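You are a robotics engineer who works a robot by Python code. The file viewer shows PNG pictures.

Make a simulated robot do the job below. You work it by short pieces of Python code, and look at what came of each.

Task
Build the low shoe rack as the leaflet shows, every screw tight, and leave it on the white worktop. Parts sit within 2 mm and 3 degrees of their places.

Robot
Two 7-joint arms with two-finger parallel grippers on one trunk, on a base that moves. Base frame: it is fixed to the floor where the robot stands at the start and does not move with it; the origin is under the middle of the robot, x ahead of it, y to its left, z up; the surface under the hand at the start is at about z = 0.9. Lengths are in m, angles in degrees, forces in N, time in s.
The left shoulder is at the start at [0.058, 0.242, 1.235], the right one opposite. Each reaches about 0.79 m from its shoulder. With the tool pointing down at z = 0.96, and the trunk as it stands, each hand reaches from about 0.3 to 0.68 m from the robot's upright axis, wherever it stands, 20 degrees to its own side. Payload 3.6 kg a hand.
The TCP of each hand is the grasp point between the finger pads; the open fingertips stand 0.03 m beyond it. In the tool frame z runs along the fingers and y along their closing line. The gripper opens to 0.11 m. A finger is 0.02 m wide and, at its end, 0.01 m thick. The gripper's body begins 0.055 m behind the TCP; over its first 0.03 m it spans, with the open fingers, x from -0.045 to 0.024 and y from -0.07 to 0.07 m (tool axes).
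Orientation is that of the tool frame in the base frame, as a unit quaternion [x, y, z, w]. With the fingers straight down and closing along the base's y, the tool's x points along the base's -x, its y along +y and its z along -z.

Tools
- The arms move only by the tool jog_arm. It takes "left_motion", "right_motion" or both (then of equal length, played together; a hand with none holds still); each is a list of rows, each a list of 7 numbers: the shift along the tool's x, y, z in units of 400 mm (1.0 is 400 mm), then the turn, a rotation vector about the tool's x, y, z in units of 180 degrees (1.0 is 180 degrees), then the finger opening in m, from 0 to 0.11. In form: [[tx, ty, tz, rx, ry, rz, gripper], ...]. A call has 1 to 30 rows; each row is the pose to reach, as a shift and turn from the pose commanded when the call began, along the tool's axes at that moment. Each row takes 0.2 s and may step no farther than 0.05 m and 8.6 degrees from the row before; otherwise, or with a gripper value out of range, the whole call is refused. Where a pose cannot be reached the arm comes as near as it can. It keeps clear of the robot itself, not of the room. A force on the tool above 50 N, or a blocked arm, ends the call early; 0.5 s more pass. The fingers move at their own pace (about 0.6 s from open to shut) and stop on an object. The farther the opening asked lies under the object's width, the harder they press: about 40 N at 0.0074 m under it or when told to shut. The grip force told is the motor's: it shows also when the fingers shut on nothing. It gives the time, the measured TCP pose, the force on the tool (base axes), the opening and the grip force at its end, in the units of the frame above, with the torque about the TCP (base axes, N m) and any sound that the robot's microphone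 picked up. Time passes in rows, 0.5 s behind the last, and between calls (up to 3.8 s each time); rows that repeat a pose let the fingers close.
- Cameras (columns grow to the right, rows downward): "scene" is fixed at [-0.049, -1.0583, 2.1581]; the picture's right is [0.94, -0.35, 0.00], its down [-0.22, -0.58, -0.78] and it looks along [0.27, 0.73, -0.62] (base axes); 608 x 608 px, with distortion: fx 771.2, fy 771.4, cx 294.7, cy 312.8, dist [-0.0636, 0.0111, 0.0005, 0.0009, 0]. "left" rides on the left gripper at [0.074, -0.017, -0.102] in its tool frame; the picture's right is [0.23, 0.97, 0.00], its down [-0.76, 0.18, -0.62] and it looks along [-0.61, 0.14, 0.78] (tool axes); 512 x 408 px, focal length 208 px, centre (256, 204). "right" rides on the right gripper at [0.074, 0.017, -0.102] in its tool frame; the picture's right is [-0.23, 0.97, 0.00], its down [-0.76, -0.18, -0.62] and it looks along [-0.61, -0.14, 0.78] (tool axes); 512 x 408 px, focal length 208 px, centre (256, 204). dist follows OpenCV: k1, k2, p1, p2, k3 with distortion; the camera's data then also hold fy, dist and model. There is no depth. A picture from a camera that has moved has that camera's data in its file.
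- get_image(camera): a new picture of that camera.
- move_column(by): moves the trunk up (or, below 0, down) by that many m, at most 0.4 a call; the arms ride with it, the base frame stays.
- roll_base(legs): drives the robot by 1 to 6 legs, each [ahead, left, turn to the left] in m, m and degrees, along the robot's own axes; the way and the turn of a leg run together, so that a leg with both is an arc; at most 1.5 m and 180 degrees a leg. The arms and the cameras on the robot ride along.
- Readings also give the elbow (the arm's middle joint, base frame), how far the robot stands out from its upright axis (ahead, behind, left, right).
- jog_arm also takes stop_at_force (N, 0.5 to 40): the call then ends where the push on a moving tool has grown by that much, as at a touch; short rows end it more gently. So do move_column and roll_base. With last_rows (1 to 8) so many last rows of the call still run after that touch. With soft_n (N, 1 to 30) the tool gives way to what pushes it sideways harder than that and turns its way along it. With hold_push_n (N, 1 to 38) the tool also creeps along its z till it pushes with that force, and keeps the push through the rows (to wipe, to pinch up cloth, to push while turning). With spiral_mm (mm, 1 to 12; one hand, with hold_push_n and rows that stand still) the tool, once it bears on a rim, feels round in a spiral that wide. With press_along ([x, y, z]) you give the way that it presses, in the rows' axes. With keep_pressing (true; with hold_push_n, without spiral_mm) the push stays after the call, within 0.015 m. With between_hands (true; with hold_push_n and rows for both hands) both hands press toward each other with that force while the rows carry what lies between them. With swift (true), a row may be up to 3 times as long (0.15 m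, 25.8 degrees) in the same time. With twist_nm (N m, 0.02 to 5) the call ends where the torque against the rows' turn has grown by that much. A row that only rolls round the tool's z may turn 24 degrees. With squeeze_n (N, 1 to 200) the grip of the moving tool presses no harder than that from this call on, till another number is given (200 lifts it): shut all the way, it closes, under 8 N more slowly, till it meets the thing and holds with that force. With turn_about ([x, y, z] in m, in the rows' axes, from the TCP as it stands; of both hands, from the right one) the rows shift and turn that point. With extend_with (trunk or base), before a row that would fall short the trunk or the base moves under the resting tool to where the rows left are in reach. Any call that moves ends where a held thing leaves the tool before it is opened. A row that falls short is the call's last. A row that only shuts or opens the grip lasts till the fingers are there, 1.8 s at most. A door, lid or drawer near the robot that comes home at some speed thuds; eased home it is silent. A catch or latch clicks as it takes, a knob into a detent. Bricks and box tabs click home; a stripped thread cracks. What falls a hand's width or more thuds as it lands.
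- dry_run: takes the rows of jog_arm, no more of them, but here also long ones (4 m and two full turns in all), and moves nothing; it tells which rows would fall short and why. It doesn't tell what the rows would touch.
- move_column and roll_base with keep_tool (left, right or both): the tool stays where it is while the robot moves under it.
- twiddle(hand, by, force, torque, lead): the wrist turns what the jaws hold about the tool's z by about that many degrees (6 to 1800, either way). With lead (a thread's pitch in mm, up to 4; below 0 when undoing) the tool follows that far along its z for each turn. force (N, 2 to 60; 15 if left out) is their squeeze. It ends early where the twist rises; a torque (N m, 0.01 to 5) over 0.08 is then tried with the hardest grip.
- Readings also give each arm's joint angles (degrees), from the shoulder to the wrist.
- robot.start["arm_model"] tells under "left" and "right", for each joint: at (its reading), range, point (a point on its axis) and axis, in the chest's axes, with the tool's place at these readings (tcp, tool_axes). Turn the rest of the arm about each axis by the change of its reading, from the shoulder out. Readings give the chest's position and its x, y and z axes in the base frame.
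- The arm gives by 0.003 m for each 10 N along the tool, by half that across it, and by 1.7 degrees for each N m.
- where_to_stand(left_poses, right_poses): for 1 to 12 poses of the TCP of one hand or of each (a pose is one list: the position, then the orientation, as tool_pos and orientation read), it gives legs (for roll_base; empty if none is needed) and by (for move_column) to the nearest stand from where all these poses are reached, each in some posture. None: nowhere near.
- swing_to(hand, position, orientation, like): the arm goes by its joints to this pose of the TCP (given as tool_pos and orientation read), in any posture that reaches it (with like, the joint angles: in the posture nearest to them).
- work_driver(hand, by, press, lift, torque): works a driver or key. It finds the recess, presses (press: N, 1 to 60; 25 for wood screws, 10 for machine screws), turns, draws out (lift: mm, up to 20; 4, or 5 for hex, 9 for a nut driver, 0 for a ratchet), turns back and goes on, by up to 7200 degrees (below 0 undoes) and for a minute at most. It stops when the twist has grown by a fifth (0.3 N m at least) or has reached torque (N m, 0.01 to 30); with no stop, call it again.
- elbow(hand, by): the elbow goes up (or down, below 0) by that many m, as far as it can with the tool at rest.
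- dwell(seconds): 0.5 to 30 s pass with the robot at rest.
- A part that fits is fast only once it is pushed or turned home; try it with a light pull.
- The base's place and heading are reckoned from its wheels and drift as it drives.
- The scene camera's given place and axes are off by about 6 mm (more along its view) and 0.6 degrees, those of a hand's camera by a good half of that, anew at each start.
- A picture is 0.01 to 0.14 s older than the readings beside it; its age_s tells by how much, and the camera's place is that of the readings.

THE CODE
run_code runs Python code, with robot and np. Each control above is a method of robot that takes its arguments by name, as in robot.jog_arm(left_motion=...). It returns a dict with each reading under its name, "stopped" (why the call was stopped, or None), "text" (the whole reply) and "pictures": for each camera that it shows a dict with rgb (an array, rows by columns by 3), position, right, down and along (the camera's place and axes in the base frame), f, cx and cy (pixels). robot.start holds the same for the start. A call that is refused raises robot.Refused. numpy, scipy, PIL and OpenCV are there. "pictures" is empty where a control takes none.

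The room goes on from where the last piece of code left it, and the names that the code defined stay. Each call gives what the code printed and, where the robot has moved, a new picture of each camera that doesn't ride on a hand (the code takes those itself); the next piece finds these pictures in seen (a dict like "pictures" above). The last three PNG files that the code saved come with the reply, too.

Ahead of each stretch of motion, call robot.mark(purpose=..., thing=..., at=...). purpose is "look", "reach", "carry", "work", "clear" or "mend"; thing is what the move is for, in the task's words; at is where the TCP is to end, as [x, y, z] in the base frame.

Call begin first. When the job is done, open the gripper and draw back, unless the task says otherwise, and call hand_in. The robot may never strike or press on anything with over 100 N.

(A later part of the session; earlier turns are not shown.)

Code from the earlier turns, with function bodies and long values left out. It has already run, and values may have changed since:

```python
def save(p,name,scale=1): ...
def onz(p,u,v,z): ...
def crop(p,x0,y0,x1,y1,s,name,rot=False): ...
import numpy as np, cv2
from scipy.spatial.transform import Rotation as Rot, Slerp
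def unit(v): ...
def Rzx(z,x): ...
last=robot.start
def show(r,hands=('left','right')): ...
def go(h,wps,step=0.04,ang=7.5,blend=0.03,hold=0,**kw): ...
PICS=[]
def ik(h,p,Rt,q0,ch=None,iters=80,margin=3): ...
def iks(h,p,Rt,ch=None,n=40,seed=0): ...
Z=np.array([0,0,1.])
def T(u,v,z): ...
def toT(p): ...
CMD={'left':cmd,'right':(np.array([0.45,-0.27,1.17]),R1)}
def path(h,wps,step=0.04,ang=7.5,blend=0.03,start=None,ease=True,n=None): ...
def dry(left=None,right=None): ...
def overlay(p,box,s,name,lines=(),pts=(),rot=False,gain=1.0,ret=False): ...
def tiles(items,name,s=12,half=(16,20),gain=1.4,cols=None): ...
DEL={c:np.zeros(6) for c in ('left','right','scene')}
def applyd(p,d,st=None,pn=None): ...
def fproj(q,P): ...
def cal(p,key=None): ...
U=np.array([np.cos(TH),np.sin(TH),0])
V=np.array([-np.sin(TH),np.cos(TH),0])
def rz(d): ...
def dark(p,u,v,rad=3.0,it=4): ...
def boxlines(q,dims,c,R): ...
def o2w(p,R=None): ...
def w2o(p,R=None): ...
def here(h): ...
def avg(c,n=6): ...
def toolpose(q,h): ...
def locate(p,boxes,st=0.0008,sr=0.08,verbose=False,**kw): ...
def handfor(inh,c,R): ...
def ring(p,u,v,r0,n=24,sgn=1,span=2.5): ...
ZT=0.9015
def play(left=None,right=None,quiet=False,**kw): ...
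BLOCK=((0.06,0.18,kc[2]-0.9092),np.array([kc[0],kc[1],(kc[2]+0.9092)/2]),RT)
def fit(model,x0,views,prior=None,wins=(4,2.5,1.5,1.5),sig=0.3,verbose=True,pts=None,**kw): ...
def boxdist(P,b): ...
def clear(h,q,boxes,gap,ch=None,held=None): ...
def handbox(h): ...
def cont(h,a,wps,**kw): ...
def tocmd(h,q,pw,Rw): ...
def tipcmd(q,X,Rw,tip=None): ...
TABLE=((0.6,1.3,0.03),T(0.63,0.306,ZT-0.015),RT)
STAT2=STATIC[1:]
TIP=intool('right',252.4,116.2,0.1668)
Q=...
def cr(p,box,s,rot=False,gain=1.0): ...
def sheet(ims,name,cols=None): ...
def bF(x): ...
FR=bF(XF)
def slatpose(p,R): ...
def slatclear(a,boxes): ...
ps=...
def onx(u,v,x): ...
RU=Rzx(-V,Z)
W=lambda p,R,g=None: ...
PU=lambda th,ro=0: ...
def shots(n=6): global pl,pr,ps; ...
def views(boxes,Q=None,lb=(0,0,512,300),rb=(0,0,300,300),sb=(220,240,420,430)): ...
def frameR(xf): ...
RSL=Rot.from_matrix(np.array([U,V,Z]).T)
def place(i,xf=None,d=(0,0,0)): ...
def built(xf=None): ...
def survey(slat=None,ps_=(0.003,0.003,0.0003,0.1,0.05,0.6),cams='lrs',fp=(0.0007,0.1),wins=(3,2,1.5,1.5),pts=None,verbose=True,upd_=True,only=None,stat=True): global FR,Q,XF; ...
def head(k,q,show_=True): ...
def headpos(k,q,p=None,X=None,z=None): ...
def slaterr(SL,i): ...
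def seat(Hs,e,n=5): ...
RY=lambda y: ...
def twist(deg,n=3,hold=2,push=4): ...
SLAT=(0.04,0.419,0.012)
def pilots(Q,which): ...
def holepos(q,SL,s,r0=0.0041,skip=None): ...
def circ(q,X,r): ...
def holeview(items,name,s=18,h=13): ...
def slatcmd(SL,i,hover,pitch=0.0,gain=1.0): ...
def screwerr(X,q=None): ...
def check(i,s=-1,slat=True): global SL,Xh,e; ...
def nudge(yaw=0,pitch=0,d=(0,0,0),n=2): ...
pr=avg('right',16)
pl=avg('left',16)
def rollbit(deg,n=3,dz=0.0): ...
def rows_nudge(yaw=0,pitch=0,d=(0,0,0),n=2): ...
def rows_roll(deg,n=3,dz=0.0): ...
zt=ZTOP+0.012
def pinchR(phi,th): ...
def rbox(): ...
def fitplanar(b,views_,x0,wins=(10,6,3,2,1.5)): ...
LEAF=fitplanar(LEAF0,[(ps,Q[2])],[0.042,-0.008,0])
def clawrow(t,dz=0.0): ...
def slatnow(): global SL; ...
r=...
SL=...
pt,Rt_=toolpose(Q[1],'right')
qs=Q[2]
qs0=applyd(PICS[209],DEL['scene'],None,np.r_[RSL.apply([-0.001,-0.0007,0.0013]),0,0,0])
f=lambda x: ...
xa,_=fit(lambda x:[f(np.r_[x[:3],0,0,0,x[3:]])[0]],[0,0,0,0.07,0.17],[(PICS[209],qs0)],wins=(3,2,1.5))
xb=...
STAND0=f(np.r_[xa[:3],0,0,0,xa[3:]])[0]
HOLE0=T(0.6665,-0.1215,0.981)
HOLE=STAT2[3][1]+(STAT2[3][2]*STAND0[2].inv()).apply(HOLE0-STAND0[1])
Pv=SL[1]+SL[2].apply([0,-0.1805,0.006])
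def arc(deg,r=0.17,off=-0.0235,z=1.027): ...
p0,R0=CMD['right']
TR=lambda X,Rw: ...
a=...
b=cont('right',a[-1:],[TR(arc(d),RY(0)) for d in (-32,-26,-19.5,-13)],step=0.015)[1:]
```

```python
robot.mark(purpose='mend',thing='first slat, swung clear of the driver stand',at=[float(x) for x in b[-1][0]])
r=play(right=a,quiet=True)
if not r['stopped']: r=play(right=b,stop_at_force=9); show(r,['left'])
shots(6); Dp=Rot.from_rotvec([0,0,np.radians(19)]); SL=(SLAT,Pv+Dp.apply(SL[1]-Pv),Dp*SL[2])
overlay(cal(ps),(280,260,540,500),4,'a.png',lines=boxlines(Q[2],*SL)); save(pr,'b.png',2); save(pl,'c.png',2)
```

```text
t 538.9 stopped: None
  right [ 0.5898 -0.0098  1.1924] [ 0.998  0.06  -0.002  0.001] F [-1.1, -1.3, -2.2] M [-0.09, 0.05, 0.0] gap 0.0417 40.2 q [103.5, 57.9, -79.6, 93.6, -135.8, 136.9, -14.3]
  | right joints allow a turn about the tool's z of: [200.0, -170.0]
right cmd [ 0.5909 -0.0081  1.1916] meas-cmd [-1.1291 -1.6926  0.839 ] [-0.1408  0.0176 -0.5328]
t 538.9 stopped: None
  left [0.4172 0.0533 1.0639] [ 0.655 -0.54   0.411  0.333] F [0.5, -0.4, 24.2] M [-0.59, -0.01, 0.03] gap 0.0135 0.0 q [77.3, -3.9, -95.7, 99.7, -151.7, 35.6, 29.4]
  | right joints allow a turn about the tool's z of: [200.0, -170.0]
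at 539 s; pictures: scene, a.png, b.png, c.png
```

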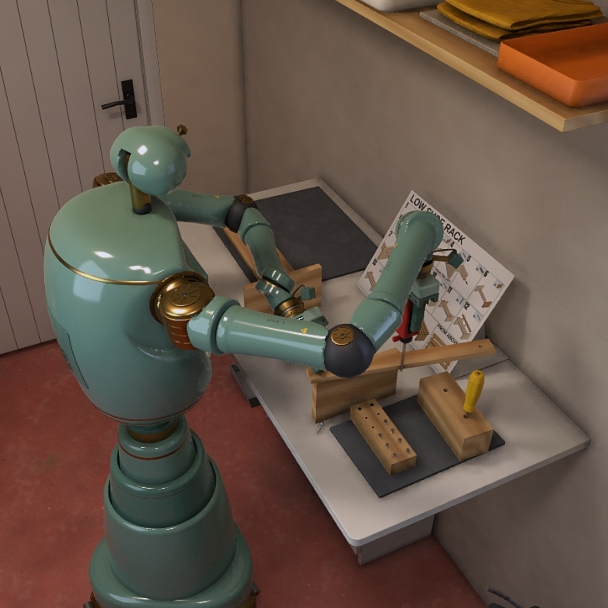

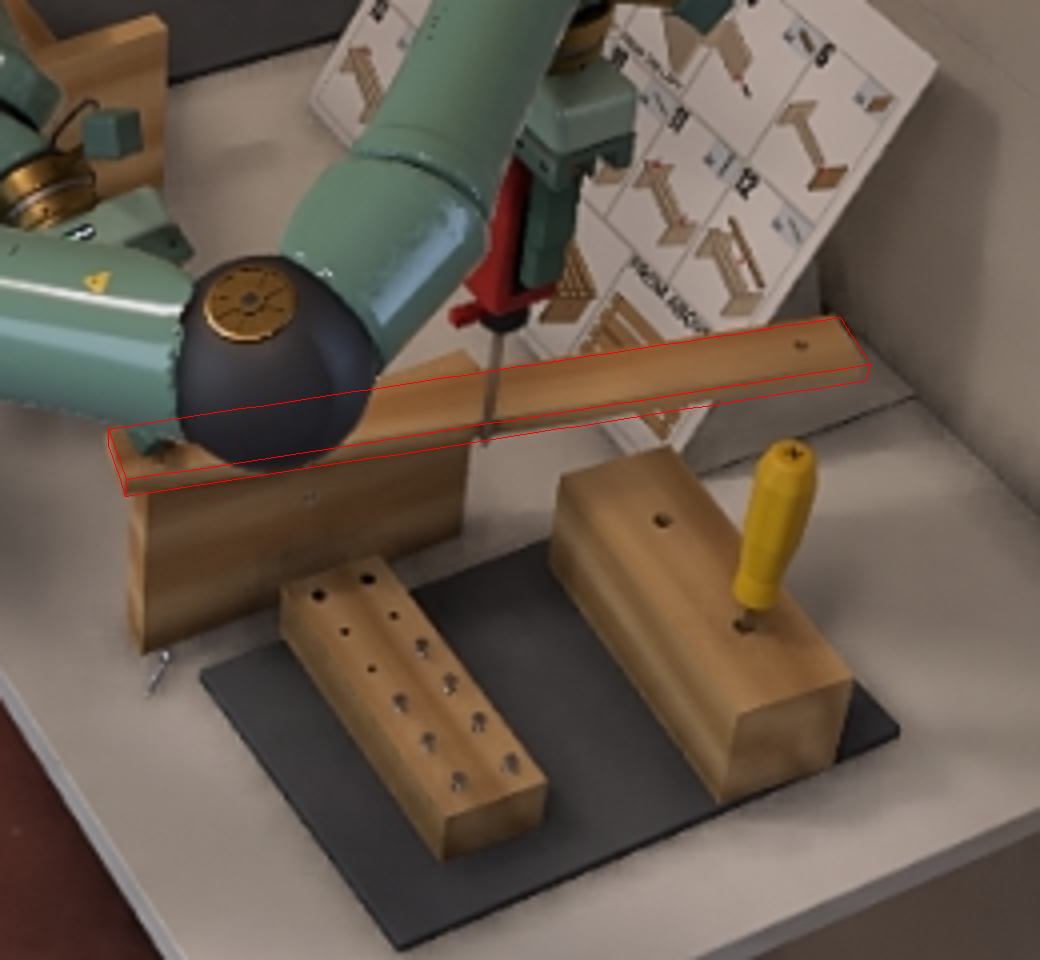

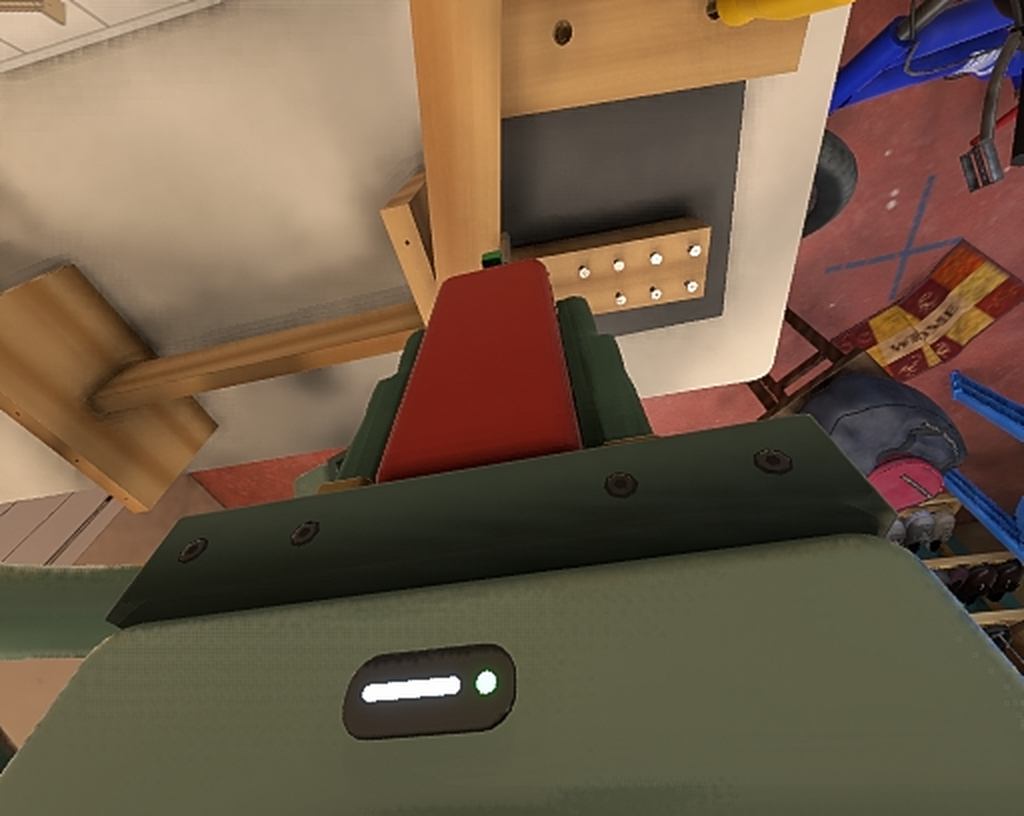

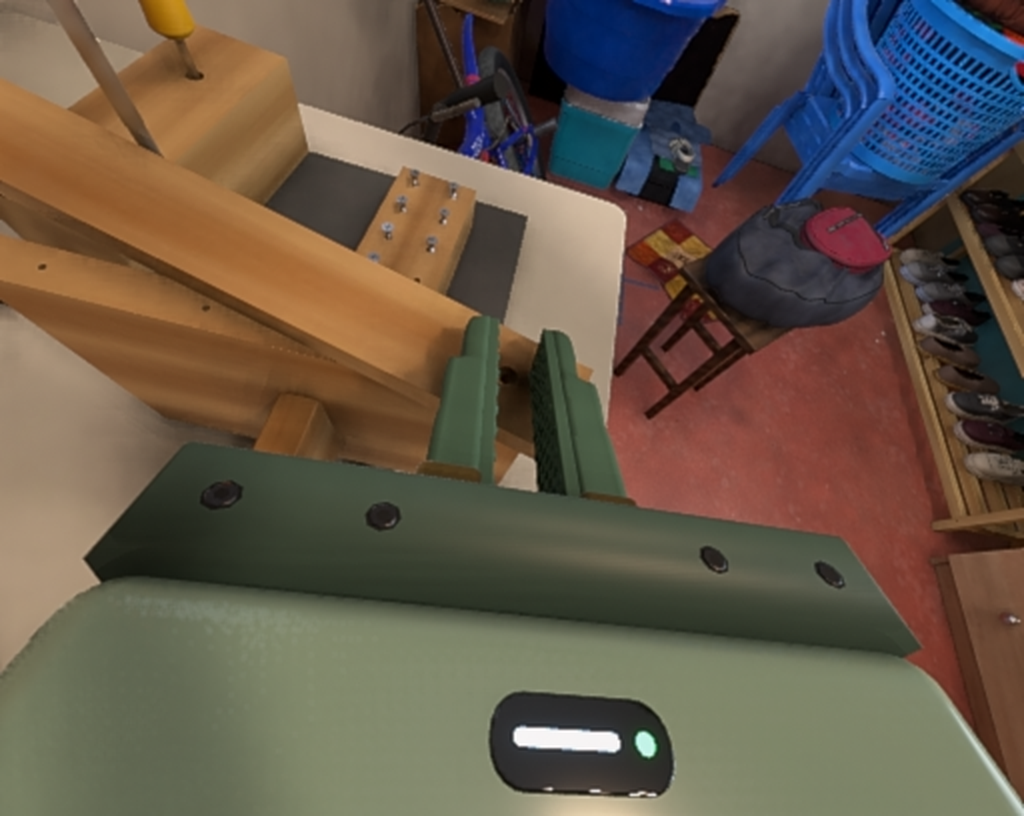

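```python
SL=survey(SL,ps_=(0.003,0.003,0.002,0.5,0.5,2),fp=(0.0005,0.1),only=dict(r=[0,1,2,3,4,5],l=[0,1,3,4,5],s=[0,1,2,3,4,5]),verbose=False,wins=(5,3,2,1.5))
print('holes',toT(SL[1]+SL[2].apply([0,-0.1805,0.006])),toT(SL[1]+SL[2].apply([0,0.1805,0.006])))
uv=ring(pr,281.3,16.3,5.2); print(uv); H1=onz(Q[1],*uv[0],0.981); uv=dark(ps,445.5,390,3); H2=onz(Q[2],*uv,0.981); print(toT(H1),toT(H2),toT(HOLE)); HOLE=H1
RDs=RY(-8)
a=path('right',[TR(T(0.60,-0.105,1.03),RY(-3)),TR(HOLE+Z*0.035,RDs),TR(HOLE+Z*0.012,RDs)],step=0.03,blend=0.012)
robot.mark(purpose='mend',thing='electric driver, into its stand to free the hand',at=[float(x) for x in a[-1][0]-Z*0.08])
play(right=a); pr=avg('right',6); qr=locate(pr,[STAT2[3],SL],st=0.002); pt,Rt_=toolpose(qr,'right'); u,v=fproj(qr,np.array([HOLE]))[0]
print('tip-hole',toT(pt+Rt_.apply(TIP)-HOLE)*1000,u,v); overlay(qr,(232,94,272,134),16,'a.png',lines=[circ(qr,HOLE,0.0055)],pts=fproj(qr,np.array([pt+Rt_.apply(TIP)])))
```

```text
frame [-0.04 -0.24] -0.037  slat [-0.94  2.74  0.12] [-0.12  0.07  0.26] sd [0.27 0.24 0.28]  pn [[-0.7, -0.0, 0.0], [-0.4, -1.4, 2.1], [-0.8, -0.4, 1.1]]
holes [ 0.4188 -0.0146  1.0431] [ 0.7688 -0.1033  1.0432]
((281.5830993652344, 16.60625648498535), (8.652156829833984, 12.30313777923584))
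[ 0.6643 -0.1327  0.981 ] [ 0.6628 -0.1331  0.981 ] [ 0.664  -0.1345  0.981 ]
t 540.5 stopped: None
  right [ 0.6821 -0.0521  1.1598] [ 1.    -0.008 -0.002 -0.002] F [-0.5, 0.0, -3.7] M [0.03, 0.01, -0.02] gap 0.0417 39.5 q [101.1, 47.6, -82.6, 63.3, -137.4, 128.4, -21.8]
  | right joints allow a turn about the tool's z of: [200.0, -160.0]
right cmd [ 0.6817 -0.0515  1.1592] meas-cmd [ 0.361  -0.6176  0.5552] [ 0.1137  0.12   -0.1952]
  pose fix [-1.3431 -2.2221  1.354 ] [-0.0374  0.0086  0.0124]
tip-hole [-0.313   1.7464 14.0076] 253.7033022389491 112.2515493624289
at 541 s; pictures: scene, a.png
```

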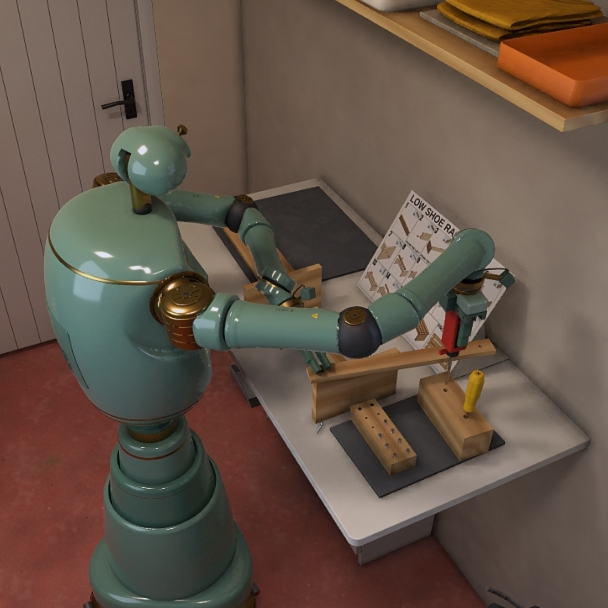

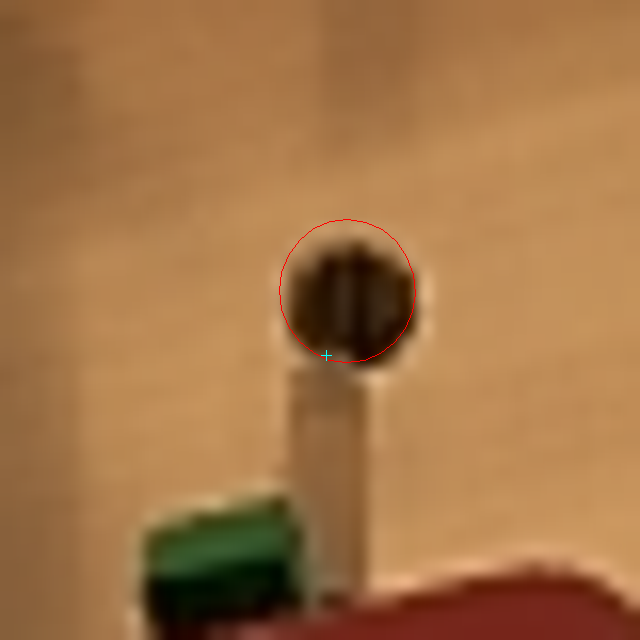

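```python
p0,R0=CMD['right']; pc=p0-U*0.0005-V*0.0019
r=play(right=[(pc-Z*z,R0,0.0) for z in (0.004,0.014,0.03,0.048,0.062,0.071)],quiet=False)
if not r['stopped'] and abs(r['right_wrist_force'][2]+3.5)<2:
    r=play(right=[(pc-Z*z,R0,0.0) for z in (0.075,0.079,0.083)],stop_at_force=3)
shots(4); crop(ps,380,260,540,460,5,'a.png')
```

```text
t 542.3 stopped: None
  right [ 0.6815 -0.0541  1.0899] [ 1.    -0.008 -0.002 -0.002] F [0.4, 0.1, -2.9] M [-0.02, 0.01, 0.0] gap 0.0417 39.7 q [91.2, 49.3, -79.0, 66.4, -135.5, 118.8, -15.4]
  | right joints allow a turn about the tool's z of: [200.0, -160.0]
right cmd [ 0.6815 -0.0534  1.0882] meas-cmd [ 0.0326 -0.6718  1.6552] [ 0.1137  0.12   -0.1952]
  CMD re-estimated
t 543.6 stopped: stopped in row 3 (right hand): the force on the tool changed by as much as was asked; the commanded pose now lies on the row's line, as far along as the tool got
  right [ 0.6819 -0.0552  1.0818] [ 1.    -0.006 -0.003 -0.003] F [-1.2, 1.5, -3.7] M [0.13, 0.01, -0.01] gap 0.0417 39.9 q [90.1, 49.1, -78.7, 65.8, -135.1, 117.6, -15.2]
  | right joints allow a turn about the tool's z of: [200.0, -160.0]
  | stopped in row 3 (right hand): the force on the tool changed by as much as was asked; the commanded pose now lies on the row's line, as far along as the tool got
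right cmd [ 0.6828 -0.0563  1.0827] meas-cmd [-0.8967  1.0828 -0.855 ] [0.2292 0.2336 0.034 ]
at 544 s; pictures: scene, a.png
```

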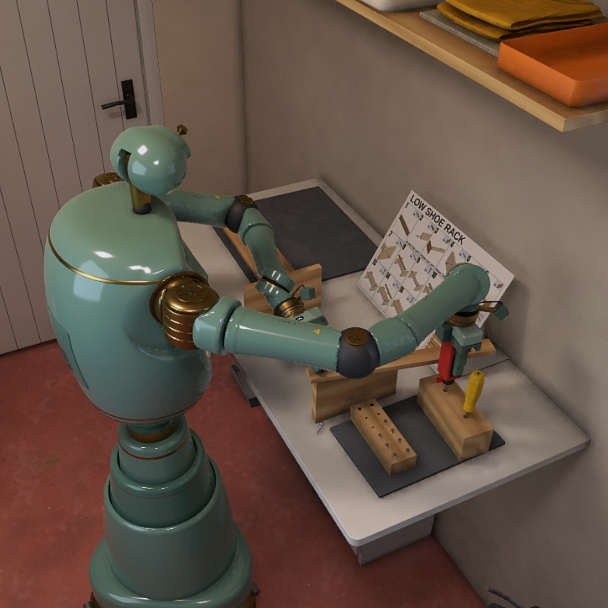

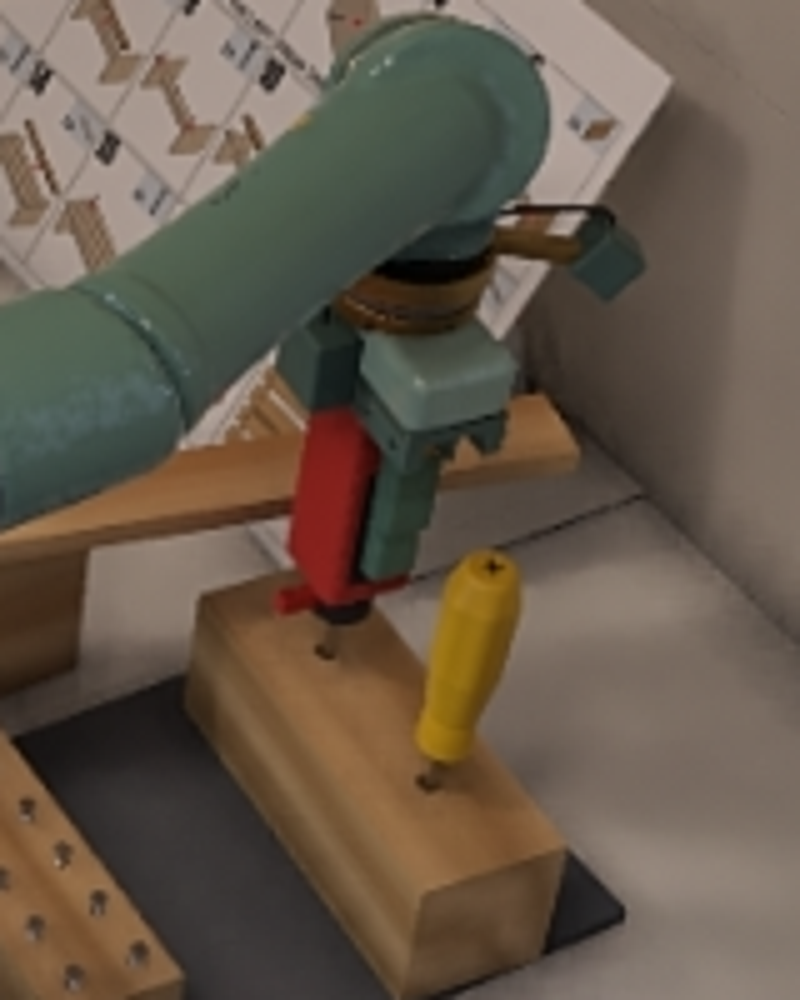

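```python
DRV=((0.07,0.044,0.16),HOLE*[1,1,0]+Z*1.056,Rot.from_rotvec([0,0,np.radians(-8)])*RSL)
dS=unit(SL[2].apply([0,1,0])*[1,1,0]); RG=Rzx(-Z,dS); OFF=-0.04
GP=(SL[1]+dS*OFF)*[1,1,0]+Z*(zt+0.021)
p0,R0=CMD['right']; qr=locate(pr,[STAT2[3],SL],st=0.002)
dW=w2o(GP)-GP+RSL.apply([0.0004,0.0014,-0.002])
a=[(p0,R0,0.0),(p0,R0,0.064),(p0,R0,0.064)][1:]
a=cont('right',a,[(p0+Z*0.105,R0,0.064),(GP+dW+Z*0.11+U*0.02,w2o(GP,RG)[1],0.056),(GP+dW+Z*0.022,None,0.052)],step=0.04,blend=0.015)
q=np.array(last['right_joint angles']); cl=[]
for p_,R_,g in a+[(GP+dW,a[-1][1],0.052)]:
    q,e_=ik('right',p_,R_,q); cl.append(clear('right',q,[DRV,SL,FR[2],LEAF]+handbox('left'),g))
print(np.round(np.array(cl)[:,0],3),np.round(np.min(cl,0),3)); r=dry(right=a)
if 'every row' in r['text'] and np.array(cl)[5:,0].min()>0.006:
    robot.mark(purpose='mend',thing='first slat, to carry it back to its place',at=[float(x) for x in GP+dW])
    play(right=a); shots(6)
    SL=survey(SL,ps_=(0.001,0.001,0.001,0.3,0.3,0.3),fp=(0.0005,0.1),only=dict(r=[0,1,2,3,4],l=[0,1,3,4,5],s=[0,1,2,3,4,5]),verbose=False)
    pt,Rt_=toolpose(Q[1],'right'); print('err',SL[2].inv().apply(pt-GP)*1000,np.degrees(toT((Rt_*RG.inv()).as_rotvec()))); save(pr,'a.png',2)
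```

```text
pose fix [-0.9039  0.4285  1.9269] [-0.0573 -0.0179  0.0211]
[0.002 0.002 0.008 0.008 0.012 0.019 0.014 0.032 0.058 0.068 0.058 0.042 0.02 ] [0.002 0.005 0.001 0.118 0.05  0.082 0.066]
every row is in reach
t 546.6 stopped: None
  right [0.5594 0.016  1.081 ] [ 0.998 -0.068  0.     0.001] F [-0.6, 0.1, -0.3] M [-0.02, -0.02, -0.03] gap 0.0516 0.0 q [83.6, 60.9, -73.6, 107.0, -134.8, 120.9, 18.8]
  | right joints allow a turn about the tool's z of: [170.0, -200.0]
right cmd [0.5619 0.0169 1.0838] meas-cmd [-2.5059 -0.8811 -2.7624] [-0.1143  0.0074 -0.4339]
 frame [-0.12 -0.18] 0.063  slat [-0.14 -0.11  0.14] [-0.09 -0.05 -0.03] sd [0.32 0.23 0.25]  pn [[-0.6, -0.0, 0.1], [2.0, 0.8, 1.7], [-0.8, -0.4, 1.2]]
err [-0.032  -0.7278 17.2796] [-0.0834  0.1207 -0.4284]
at 547 s; pictures: scene, a.png
```

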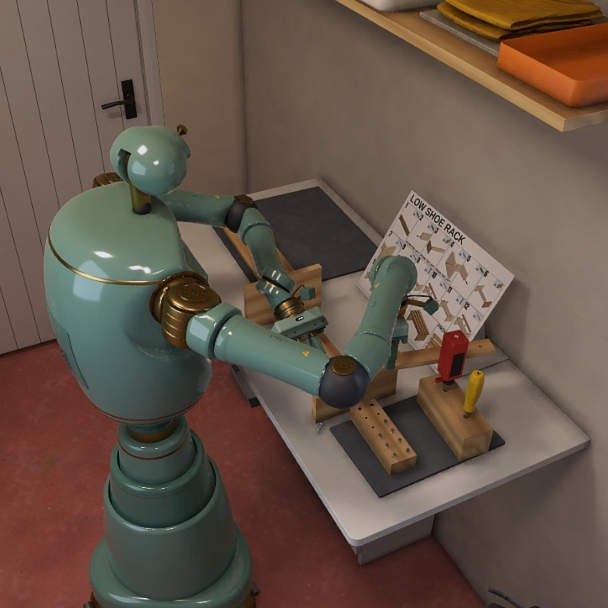

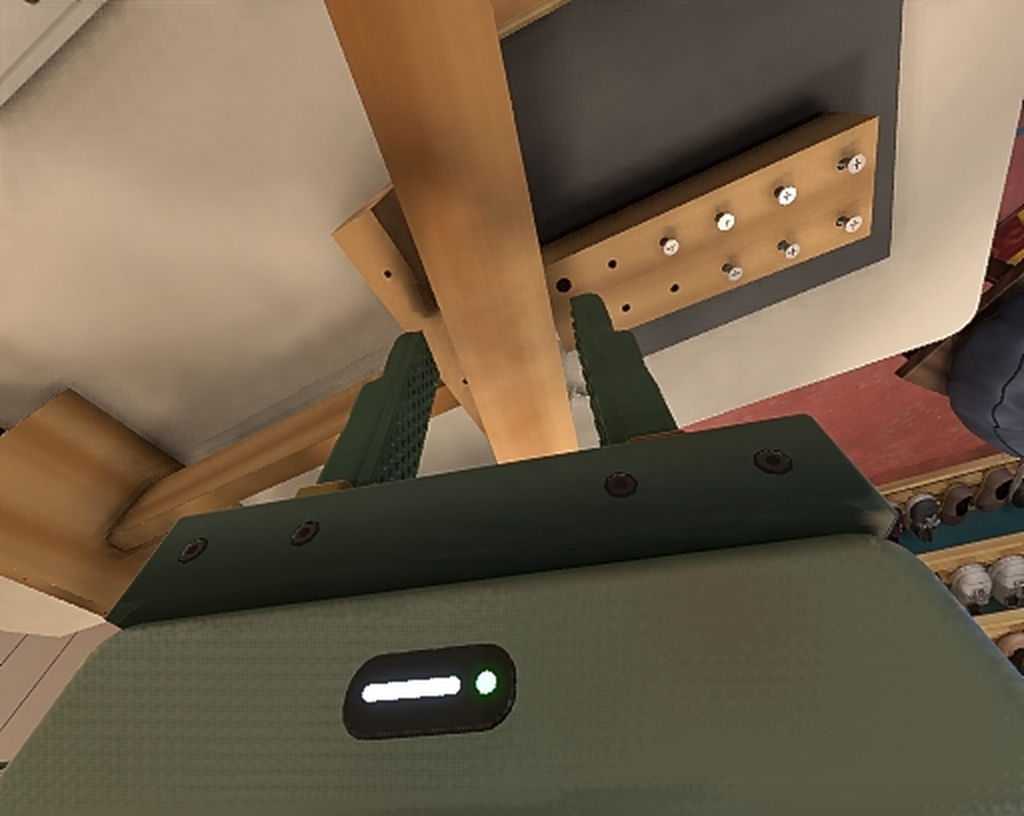

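```python
p0,R0=CMD['right']; R1=R0*rz(-0.4); pg=p0-Z*0.0172
r=go('right',[(pg,R1)],step=0.009,stop_at_force=6)
if not r['stopped']:
    r=play(right=[(pg,R1,0.0)]*2,squeeze_n=200)
    if 0.036<r['right_finger_gap']<0.042:
        pc,Rc=CMD['left']
        aL=path('left',[(pc+Z*0.03+V*0.012,Rc,0.013),W(T(0.43,0.2,1.125),PU(64),0.03),W(T(0.425,0.41,1.105),PU(82),0.052),W(T(0.42,0.432,1.046),RU,0.054)],step=0.04,blend=0.015)
        q=np.array(last['left_joint angles']); cl=[]
        for p_,R_,g in aL:
            q,e_=ik('left',p_,R_,q); cl.append(clear('left',q,FR+handbox('right'),g))
        print(np.round(np.min(cl,0),3)); r=dry(left=aL)
        if 'every row' in r['text']:
            robot.mark(purpose='mend',thing='first slat, let go of the clamp',at=[float(x) for x in aL[-1][0]])
            play(left=aL); show(last,['right'])
```

```text
t 547.8 stopped: None
  right [0.5616 0.0169 1.0648] [ 0.998 -0.062  0.     0.002] F [0.0, -0.2, 0.1] M [0.0, -0.03, 0.01] gap 0.0516 0.0 q [81.4, 60.8, -73.6, 106.8, -135.1, 118.3, 19.5]
  | right joints allow a turn about the tool's z of: [170.0, -200.0]
right cmd [0.5619 0.0169 1.0666] meas-cmd [-0.3059  0.0189 -1.7624] [-0.2288  0.0139 -0.1479]
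t 548.8 stopped: None
  right [0.5616 0.0169 1.0649] [ 0.998 -0.062  0.001  0.002] F [-1.2, 0.5, 0.2] M [-0.02, 0.03, 0.03] gap 0.0393 40.3 q [81.4, 60.7, -73.7, 106.9, -135.2, 118.4, 19.5]
  | right joints allow a turn about the tool's z of: [170.0, -200.0]
right cmd [0.5619 0.0169 1.0666] meas-cmd [-0.3059  0.0189 -1.6624] [-0.2357 -0.1005 -0.1479]
[0.074 0.049 0.022 0.052 0.173 0.09 ]
every row is in reach
t 552.6 stopped: None
  left [0.3699 0.4756 1.0422] [ 0.53  -0.469  0.528  0.469] F [-0.8, 0.8, 0.2] M [0.0, 0.02, -0.02] gap 0.0539 0.1 q [93.3, 67.7, -134.3, 117.6, -144.6, -56.1, 47.1]
  | left joints allow a turn about the tool's z of: [230.0, -130.0]
left cmd [0.3701 0.477  1.046 ] meas-cmd [-0.212 -1.37  -3.8  ] [0.1075 0.1213 0.017 ]
t 552.6 stopped: None
  right [0.5616 0.0156 1.0641] [ 0.998 -0.062 -0.001  0.002] F [0.0, 0.2, 0.7] M [0.06, 0.07, 0.02] gap 0.0393 39.9 q [79.6, 60.5, -71.2, 106.8, -136.7, 120.1, 18.4]
  | left joints allow a turn about the tool's z of: [230.0, -130.0]
at 553 s; pictures: scene
```

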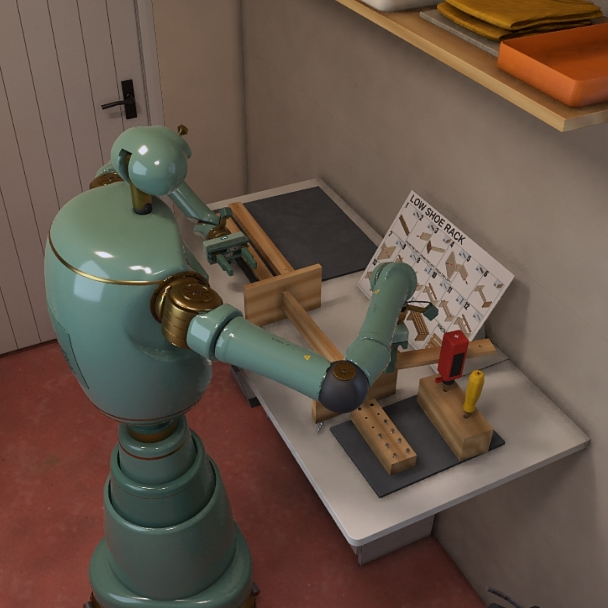

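```python
shots(6); SL=survey(SL,ps_=(0.001,0.001,0.001,0.3,0.3,0.3),fp=(0.0005,0.1),only=dict(r=[0,1,2,3,4],l=[1,2,3],s=[0,1,2,3,4,5]),verbose=False)
pt,Rt_=toolpose(Q[1],'right'); inR=(Rt_.inv().apply(SL[1]-pt),Rt_.inv()*SL[2]); print(inR[0])
t=place(0); pw,Rw=handfor(inR,t[1]+Z*0.006,t[2]); print(toT(pw),toT(Rw.apply([1,0,0])))
CR=lambda pw,Rw: (*tocmd('right',Q[1],pw,Rw),0.0)
p0,R0=CMD['right']
a=path('right',[(p0+Z*0.022-U*0.004,R0),CR(T(0.515,-0.035,1.098),RY(2)),CR(T(0.465,0.045,1.10),RY(48)),CR(pw+Z*0.022+U*0.003-V*0.006,RY(87)),CR(pw,Rw)],step=0.03,ang=7.5,blend=0.012)
def sweep(a,inh,boxes):
    out=[];um=[]
    for p,R,g in a:
        p,R=o2w(p,R); b=(SLAT,p+R.apply(inh[0]),R*inh[1]); P=b[1]+b[2].apply(np.array([[x,y,z] for x in (-.02,.02) for y in np.linspace(-.21,.21,43) for z in (-.006,.006)]))
        out.append([boxdist(P,bb).min() for bb in boxes]); um.append((P@U).min())
    return np.round(np.array(out).min(0),3),round(min(um),3)
print(len(a),sweep(a[2:-2],inR,FR+[LEAF,DRV]+handbox('left'))); r=dry(right=a)
if 'every row' in r['text']:
    robot.mark(purpose='mend',thing='first slat, back to its place',at=[float(x) for x in a[-1][0]])
    play(right=a); shots(8); p_,R_=o2w(*here('right')); SL=(SLAT,p_+R_.apply(inR[0]),R_*inR[1])
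    SL=survey(SL,ps_=(0.003,0.003,0.003,0.7,0.5,0.6),only=dict(r=[0,1,2,3,4]),verbose=False,wins=(4,3,2,1.5)); slaterr(SL,0); views([SL]+FR,Q,lb=(100,0,400,260),rb=(100,0,400,260),sb=(220,220,440,450))
```

```text
frame [-0.13 -0.12] -0.01  slat [-0.06  0.08  0.  ] [-0.03 -0.03  0.14] sd [0.59 0.35 0.6 ]  pn [[-0.7, -2.4, -0.3], [1.2, 1.3, 0.5], [-0.8, -0.3, 1.0]]
[0.0392 0.0006 0.0275]
[0.4194 0.1227 1.0704] [ 0.0009  1.     -0.0031]
16 (array([0.075, 0.032, 0.03 , 0.043, 0.049, 0.128, 0.166, 0.044]), np.float64(0.326))
every row is in reach
t 556.8 stopped: None
  right [0.4053 0.1726 1.0702] [ 0.666  0.746 -0.002  0.002] F [0.4, -0.5, -1.7] M [-0.02, -0.01, 0.01] gap 0.0393 40.1 q [89.2, 42.5, -83.8, 135.8, -130.4, 116.5, -35.1]
  | right joints allow a turn about the tool's z of: [230.0, -150.0]
right cmd [0.4052 0.1701 1.0723] meas-cmd [ 0.08    2.5227 -2.1245] [-0.2893 -0.0355 -0.5989]
 frame [0.14 0.45] -0.047  slat [ 0.79 -0.03 -0.18] [-0.25  0.04  0.24] sd [0.29 0.43 0.21]  pn [[-0.5, -2.0, -0.3], [0.9, -1.0, 1.7], [-1.2, -0.9, 1.7]]
 left hole [0.82 2.52 4.57]  right hole [0.16 2.52 6.39]  rot [-0.29 -0.04 -0.1 ]
at 557 s; pictures: scene, a.png, b.png, c.png
```

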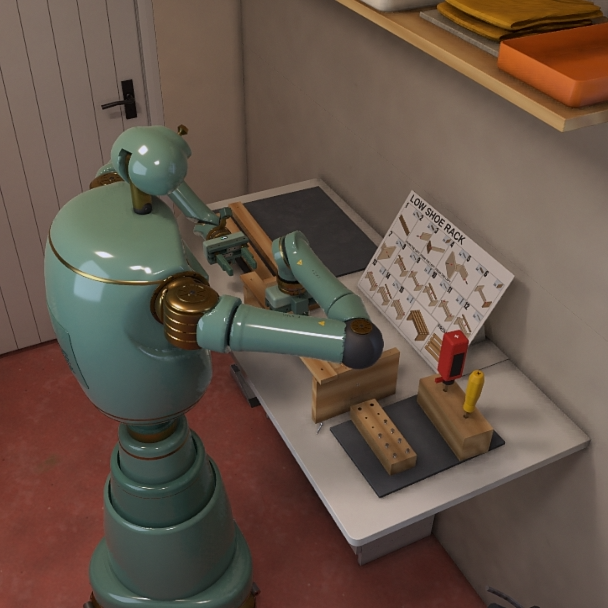

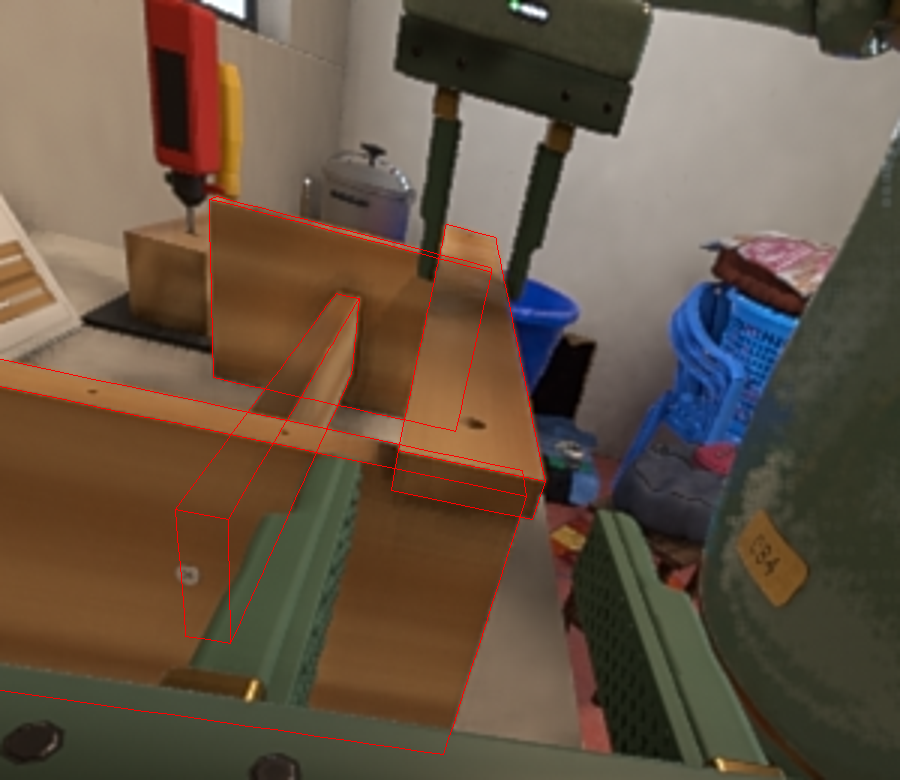

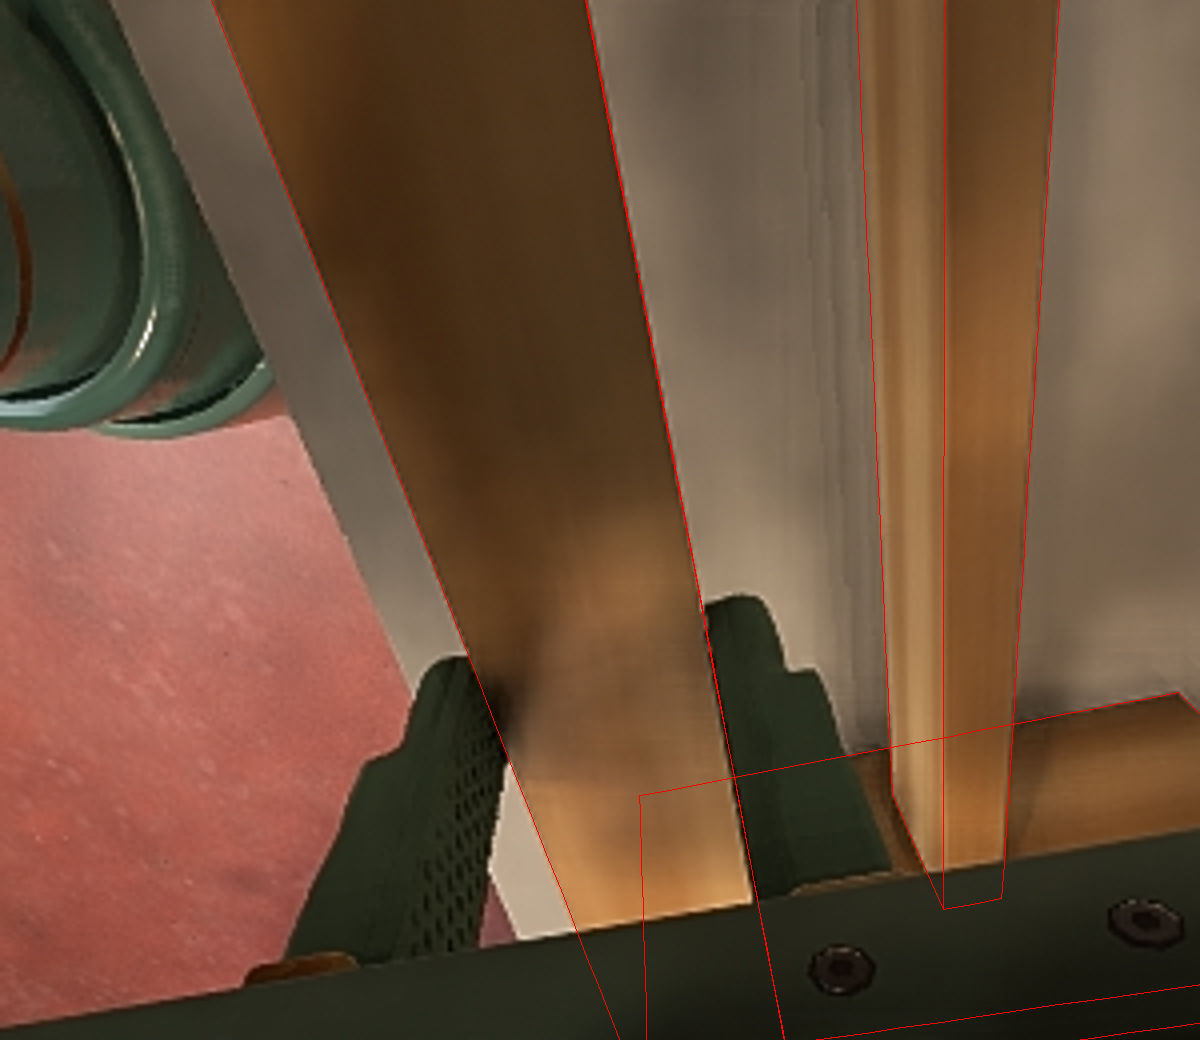

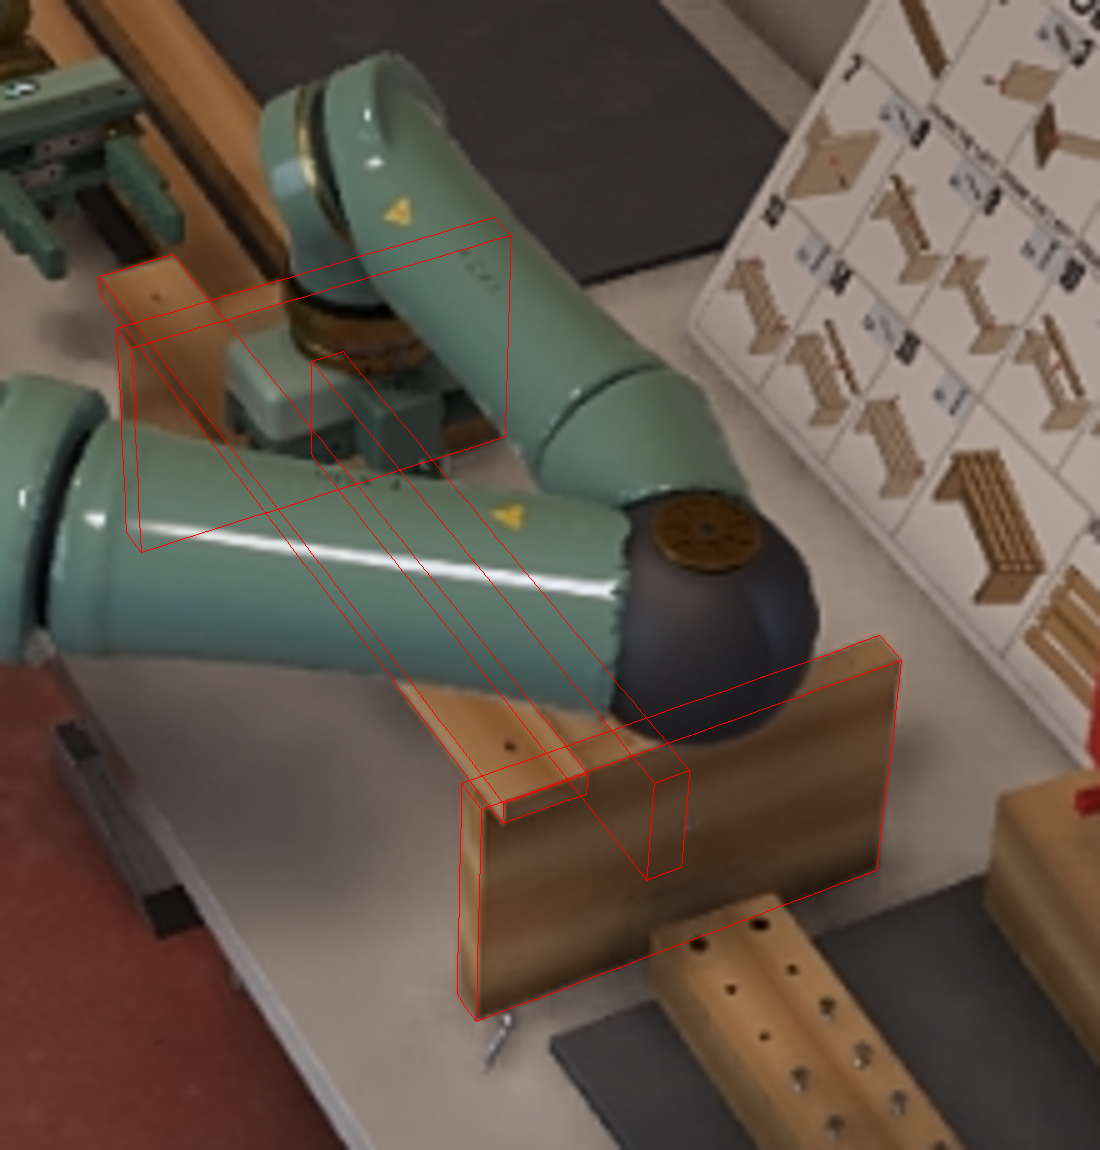

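```python
def slatcmdR(SL,i,hover):
    t=place(i); pt,Rt_=toolpose(Q[1],'right'); D=t[2]*SL[2].inv()
    return tocmd('right',Q[1],t[1]+Z*hover+D.apply(pt-SL[1]),D*Rt_)
pe,Re=slatcmdR(SL,0,0.0015)
play(right=path('right',[(pe,Re)],n=2)); shots(8)
SL=survey((SLAT,place(0)[1]+Z*0.0015,place(0)[2]),ps_=(0.002,0.002,0.002,0.4,0.4,0.4),only=dict(r=[0,1,2,3,4]),verbose=False); slaterr(SL,0); pilots(Q,[('l',1,1),('l',2,1)]); hl=holepos(Q[0],SL,1)
```

```text
t 557.7 stopped: None
  right [0.4053 0.1706 1.0661] [0.664 0.748 0.001 0.   ] F [0.6, 0.4, -1.3] M [-0.07, -0.03, 0.0] gap 0.0393 39.9 q [88.6, 43.3, -84.0, 136.4, -130.9, 115.7, -35.4]
  | right joints allow a turn about the tool's z of: [230.0, -150.0]
right cmd [0.4052 0.1674 1.0681] meas-cmd [ 0.1274  3.2077 -2.0323] [-0.1613 -0.1685 -0.3809]
 frame [0.1  0.15] 0.004  slat [-0.67  0.81  0.45] [0.05 0.05 0.38] sd [0.29 0.45 0.21]  pn [[-0.5, -1.8, -0.4], [0.8, -1.7, -0.0], [-1.1, -0.9, 1.7]]
 left hole [-1.98  0.66  2.11]  right hole [0.42 0.67 1.79]  rot [0.05 0.05 0.38]
  pilot l 1 1 [195.02 144.21] off [-0.02  0.2   0.  ]
  pilot l 2 1 [131.09 130.54] off [-0.42 -0.12  0.  ]
  hole 1 px [260.02 143.72] r 3.78 n 32 off model [-0.11  0.15  0.  ]
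at 558 s; pictures: scene
```

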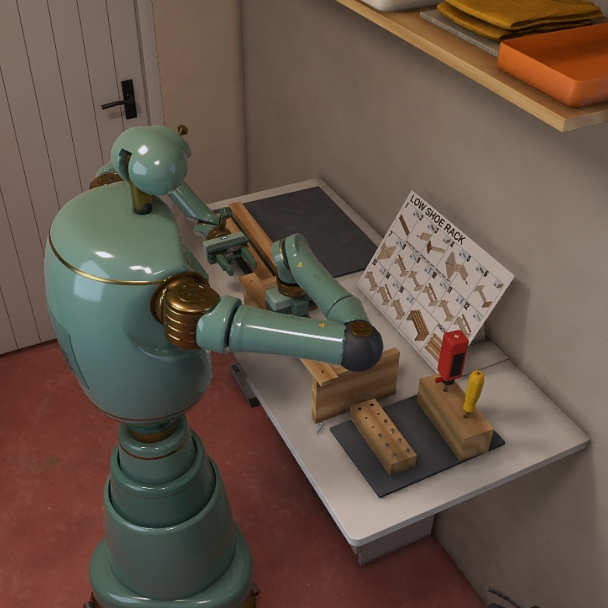

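```python
p0,R0=CMD['right']; R1=Rot.from_rotvec([0,0,np.radians(-0.09)])*R0; pe=p0+U*0.0004-V*0.0005
play(right=[(pe-Z*0.001,R1,0.0),(pe-Z*0.0022,R1,0.0)]); shots(8)
SL=survey((SLAT,place(0)[1],place(0)[2]),ps_=(0.002,0.002,0.001,0.2,0.2,0.4),only=dict(r=[0,1,2,3,4]),verbose=False); slaterr(SL,0); pilots(Q,[('l',1,1)]); hl=holepos(Q[0],SL,1)
```

```text
t 558.4 stopped: None
  right [0.4055 0.1688 1.0661] [ 0.663  0.749  0.002 -0.001] F [0.7, -0.2, -0.7] M [-0.01, 0.02, 0.0] gap 0.0393 39.9 q [88.4, 43.7, -84.2, 136.5, -131.1, 115.5, -35.5]
  | right joints allow a turn about the tool's z of: [230.0, -150.0]
right cmd [0.4056 0.1669 1.0659] meas-cmd [-0.129   1.8569  0.1677] [ 0.0004 -0.1587 -0.1293]
 frame [0.06 0.08] -0.012  slat [-0.78 -0.89  0.38] [ 0.07 -0.02  0.38] sd [0.3  0.45 0.22]  pn [[-0.4, -1.7, -0.5], [2.0, -0.9, 1.8], [-1.1, -0.8, 1.7]]
 left hole [-2.07 -1.    0.61]  right hole [ 0.39 -0.99  0.14]  rot [ 0.07 -0.02  0.39]
  pilot l 1 1 [194.94 144.2 ] off [-0.02  0.16  0.  ]
  hole 1 px [260.   144.46] r 3.56 n 32 off model [-0.43 -0.21  0.  ]
at 558 s; pictures: scene
```

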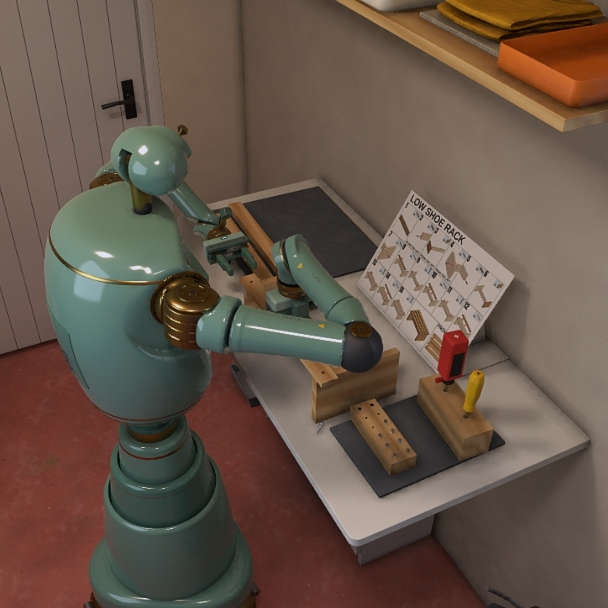

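```python
pe,Re=slatcmdR(SL,0,0.0002); p0,R0=CMD['right']; pe=p0+(pe-p0)*[0.85,0.6,1]; Re=Rot.from_rotvec([0,0,np.radians(-0.33)])*R0
play(right=[(pe,Re,0.0)]); shots(8)
SL=survey((SLAT,place(0)[1],place(0)[2]),ps_=(0.002,0.002,0.001,0.2,0.2,0.4),only=dict(r=[0,1,2,3,4]),verbose=False); slaterr(SL,0); pilots(Q,[('l',1,1)]); hl=holepos(Q[0],SL,1)
```

```text
t 558.7 stopped: None
  right [0.406  0.1688 1.0665] [ 0.666  0.746 -0.001 -0.003] F [-0.2, 0.5, -0.3] M [-0.15, -0.06, -0.02] gap 0.0393 40.0 q [88.3, 43.8, -83.9, 136.1, -130.5, 115.5, -35.5]
  | right joints allow a turn about the tool's z of: [230.0, -150.0]
right cmd [0.406  0.1676 1.0658] meas-cmd [-0.0106  1.1991  0.6935] [-0.1052  0.242  -0.2836]
 frame [-0.01  0.03] 0.013  slat [-0.27 -1.13  0.69] [ 0.16  0.02 -0.05] sd [0.29 0.44 0.22]  pn [[-0.5, -1.6, -0.5], [0.7, -0.6, 1.0], [-1.0, -0.6, 1.5]]
 left hole [-0.05 -1.14  1.2 ]  right hole [-0.46 -1.13  0.17]  rot [ 0.16  0.02 -0.06]
  pilot l 1 1 [195.01 144.22] off [-0.12  0.22  0.  ]
  hole 1 px [258.   143.22] r 3.60 n 32 off model [-0.44 -0.43  0.  ]
at 559 s; pictures: scene
```

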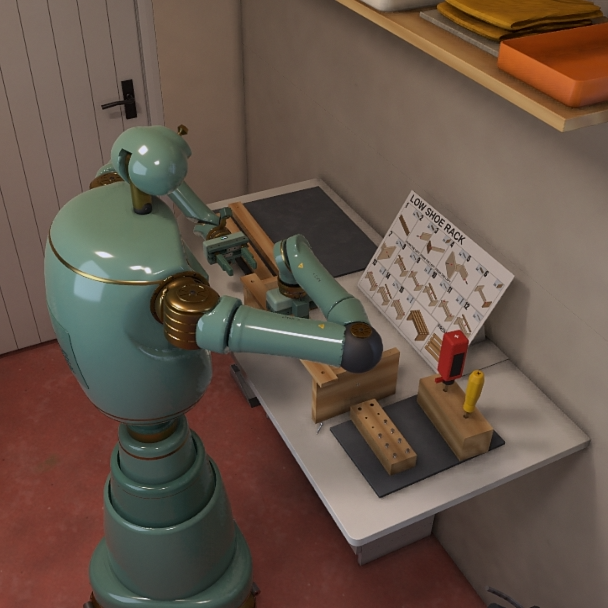

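```python
p0,R0=CMD['right']; pe=p0+V*0.0007-Z*0.0006
SH=T(0.4116,-0.0341,ZT+0.004); SP=T(0.3885,-0.055,ZT+0.001); aS=unit((SP-SH)*[1,1,0])
be=np.radians(29); RS1=Rzx(-aS*np.sin(be)-Z*np.cos(be),aS*np.cos(be)-Z*np.sin(be))
cornerS=(SH+aS*0.021)*[1,1,0]+Z*ZT; tcpS=cornerS-RS1.apply([0.01,0,0.03]); print(toT(tcpS),toT(RS1.apply([1,0,0])))
for nm,Rw in (('cam out',RS1),('cam in',RS1*rz(180))):
    out=iks('right',*w2o(tcpS,Rw),n=30); print(nm,[(round(m),np.round(q).astype(int).tolist(),np.round(toT(o2w(e)),2).tolist()) for m,q,e in out[:4]])
    for m,q,e in out[:1]: print(np.round(clear('right',q,FR+[place(0),BLOCK,TABLE],0.014),3))
print(toT(TABLE[1]),TABLE[0])
play(right=[(pe,R0,0.0),(pe,R0,0.05),(pe,R0,0.05)])
```

```text
[ 0.3917 -0.0521  0.9326] [-0.6486 -0.5868 -0.4848]
cam out [(6, [-38, 55, 18, 138, 78, -73, 6], [0.06, -0.24, 1.12]), (6, [0, 98, -43, 138, -148, 30, -160], [0.18, -0.29, 1.28]), (6, [-29, 37, 21, 138, 85, -94, 3], [0.05, -0.17, 1.04]), (6, [-5, -5, 38, 138, 104, -157, 8], [0.12, 0.03, 0.95])]
[0.087 0.329 0.002 0.012 0.053 0.   ]
cam in [(6, [-27, 108, -22, 138, 23, -23, -118], [0.23, -0.27, 1.32]), (6, [86, 97, -124, 138, 60, -39, -157], [0.15, -0.29, 1.25]), (6, [96, -16, 132, 138, -16, -111, 44], [0.46, 0.09, 1.25]), (6, [-26, 30, 23, 138, -157, 103, -62], [0.05, -0.14, 1.02])]
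[0.087 0.343 0.002 0.007 0.053 0.   ]
[0.63   0.306  0.8865] (0.6, 1.3, 0.03)
t 559.6 stopped: None
  right [0.4056 0.1711 1.0646] [ 0.666  0.746 -0.001 -0.002] F [0.0, -0.3, -1.0] M [0.01, -0.01, 0.0] gap 0.0504 0.0 q [88.2, 43.4, -84.2, 135.9, -130.8, 115.5, -35.3]
  | right joints allow a turn about the tool's z of: [230.0, -150.0]
right cmd [0.4059 0.1683 1.0652] meas-cmd [-0.3277  2.804  -0.6065] [-0.1813  0.1563 -0.2837]
at 560 s; pictures: scene
```

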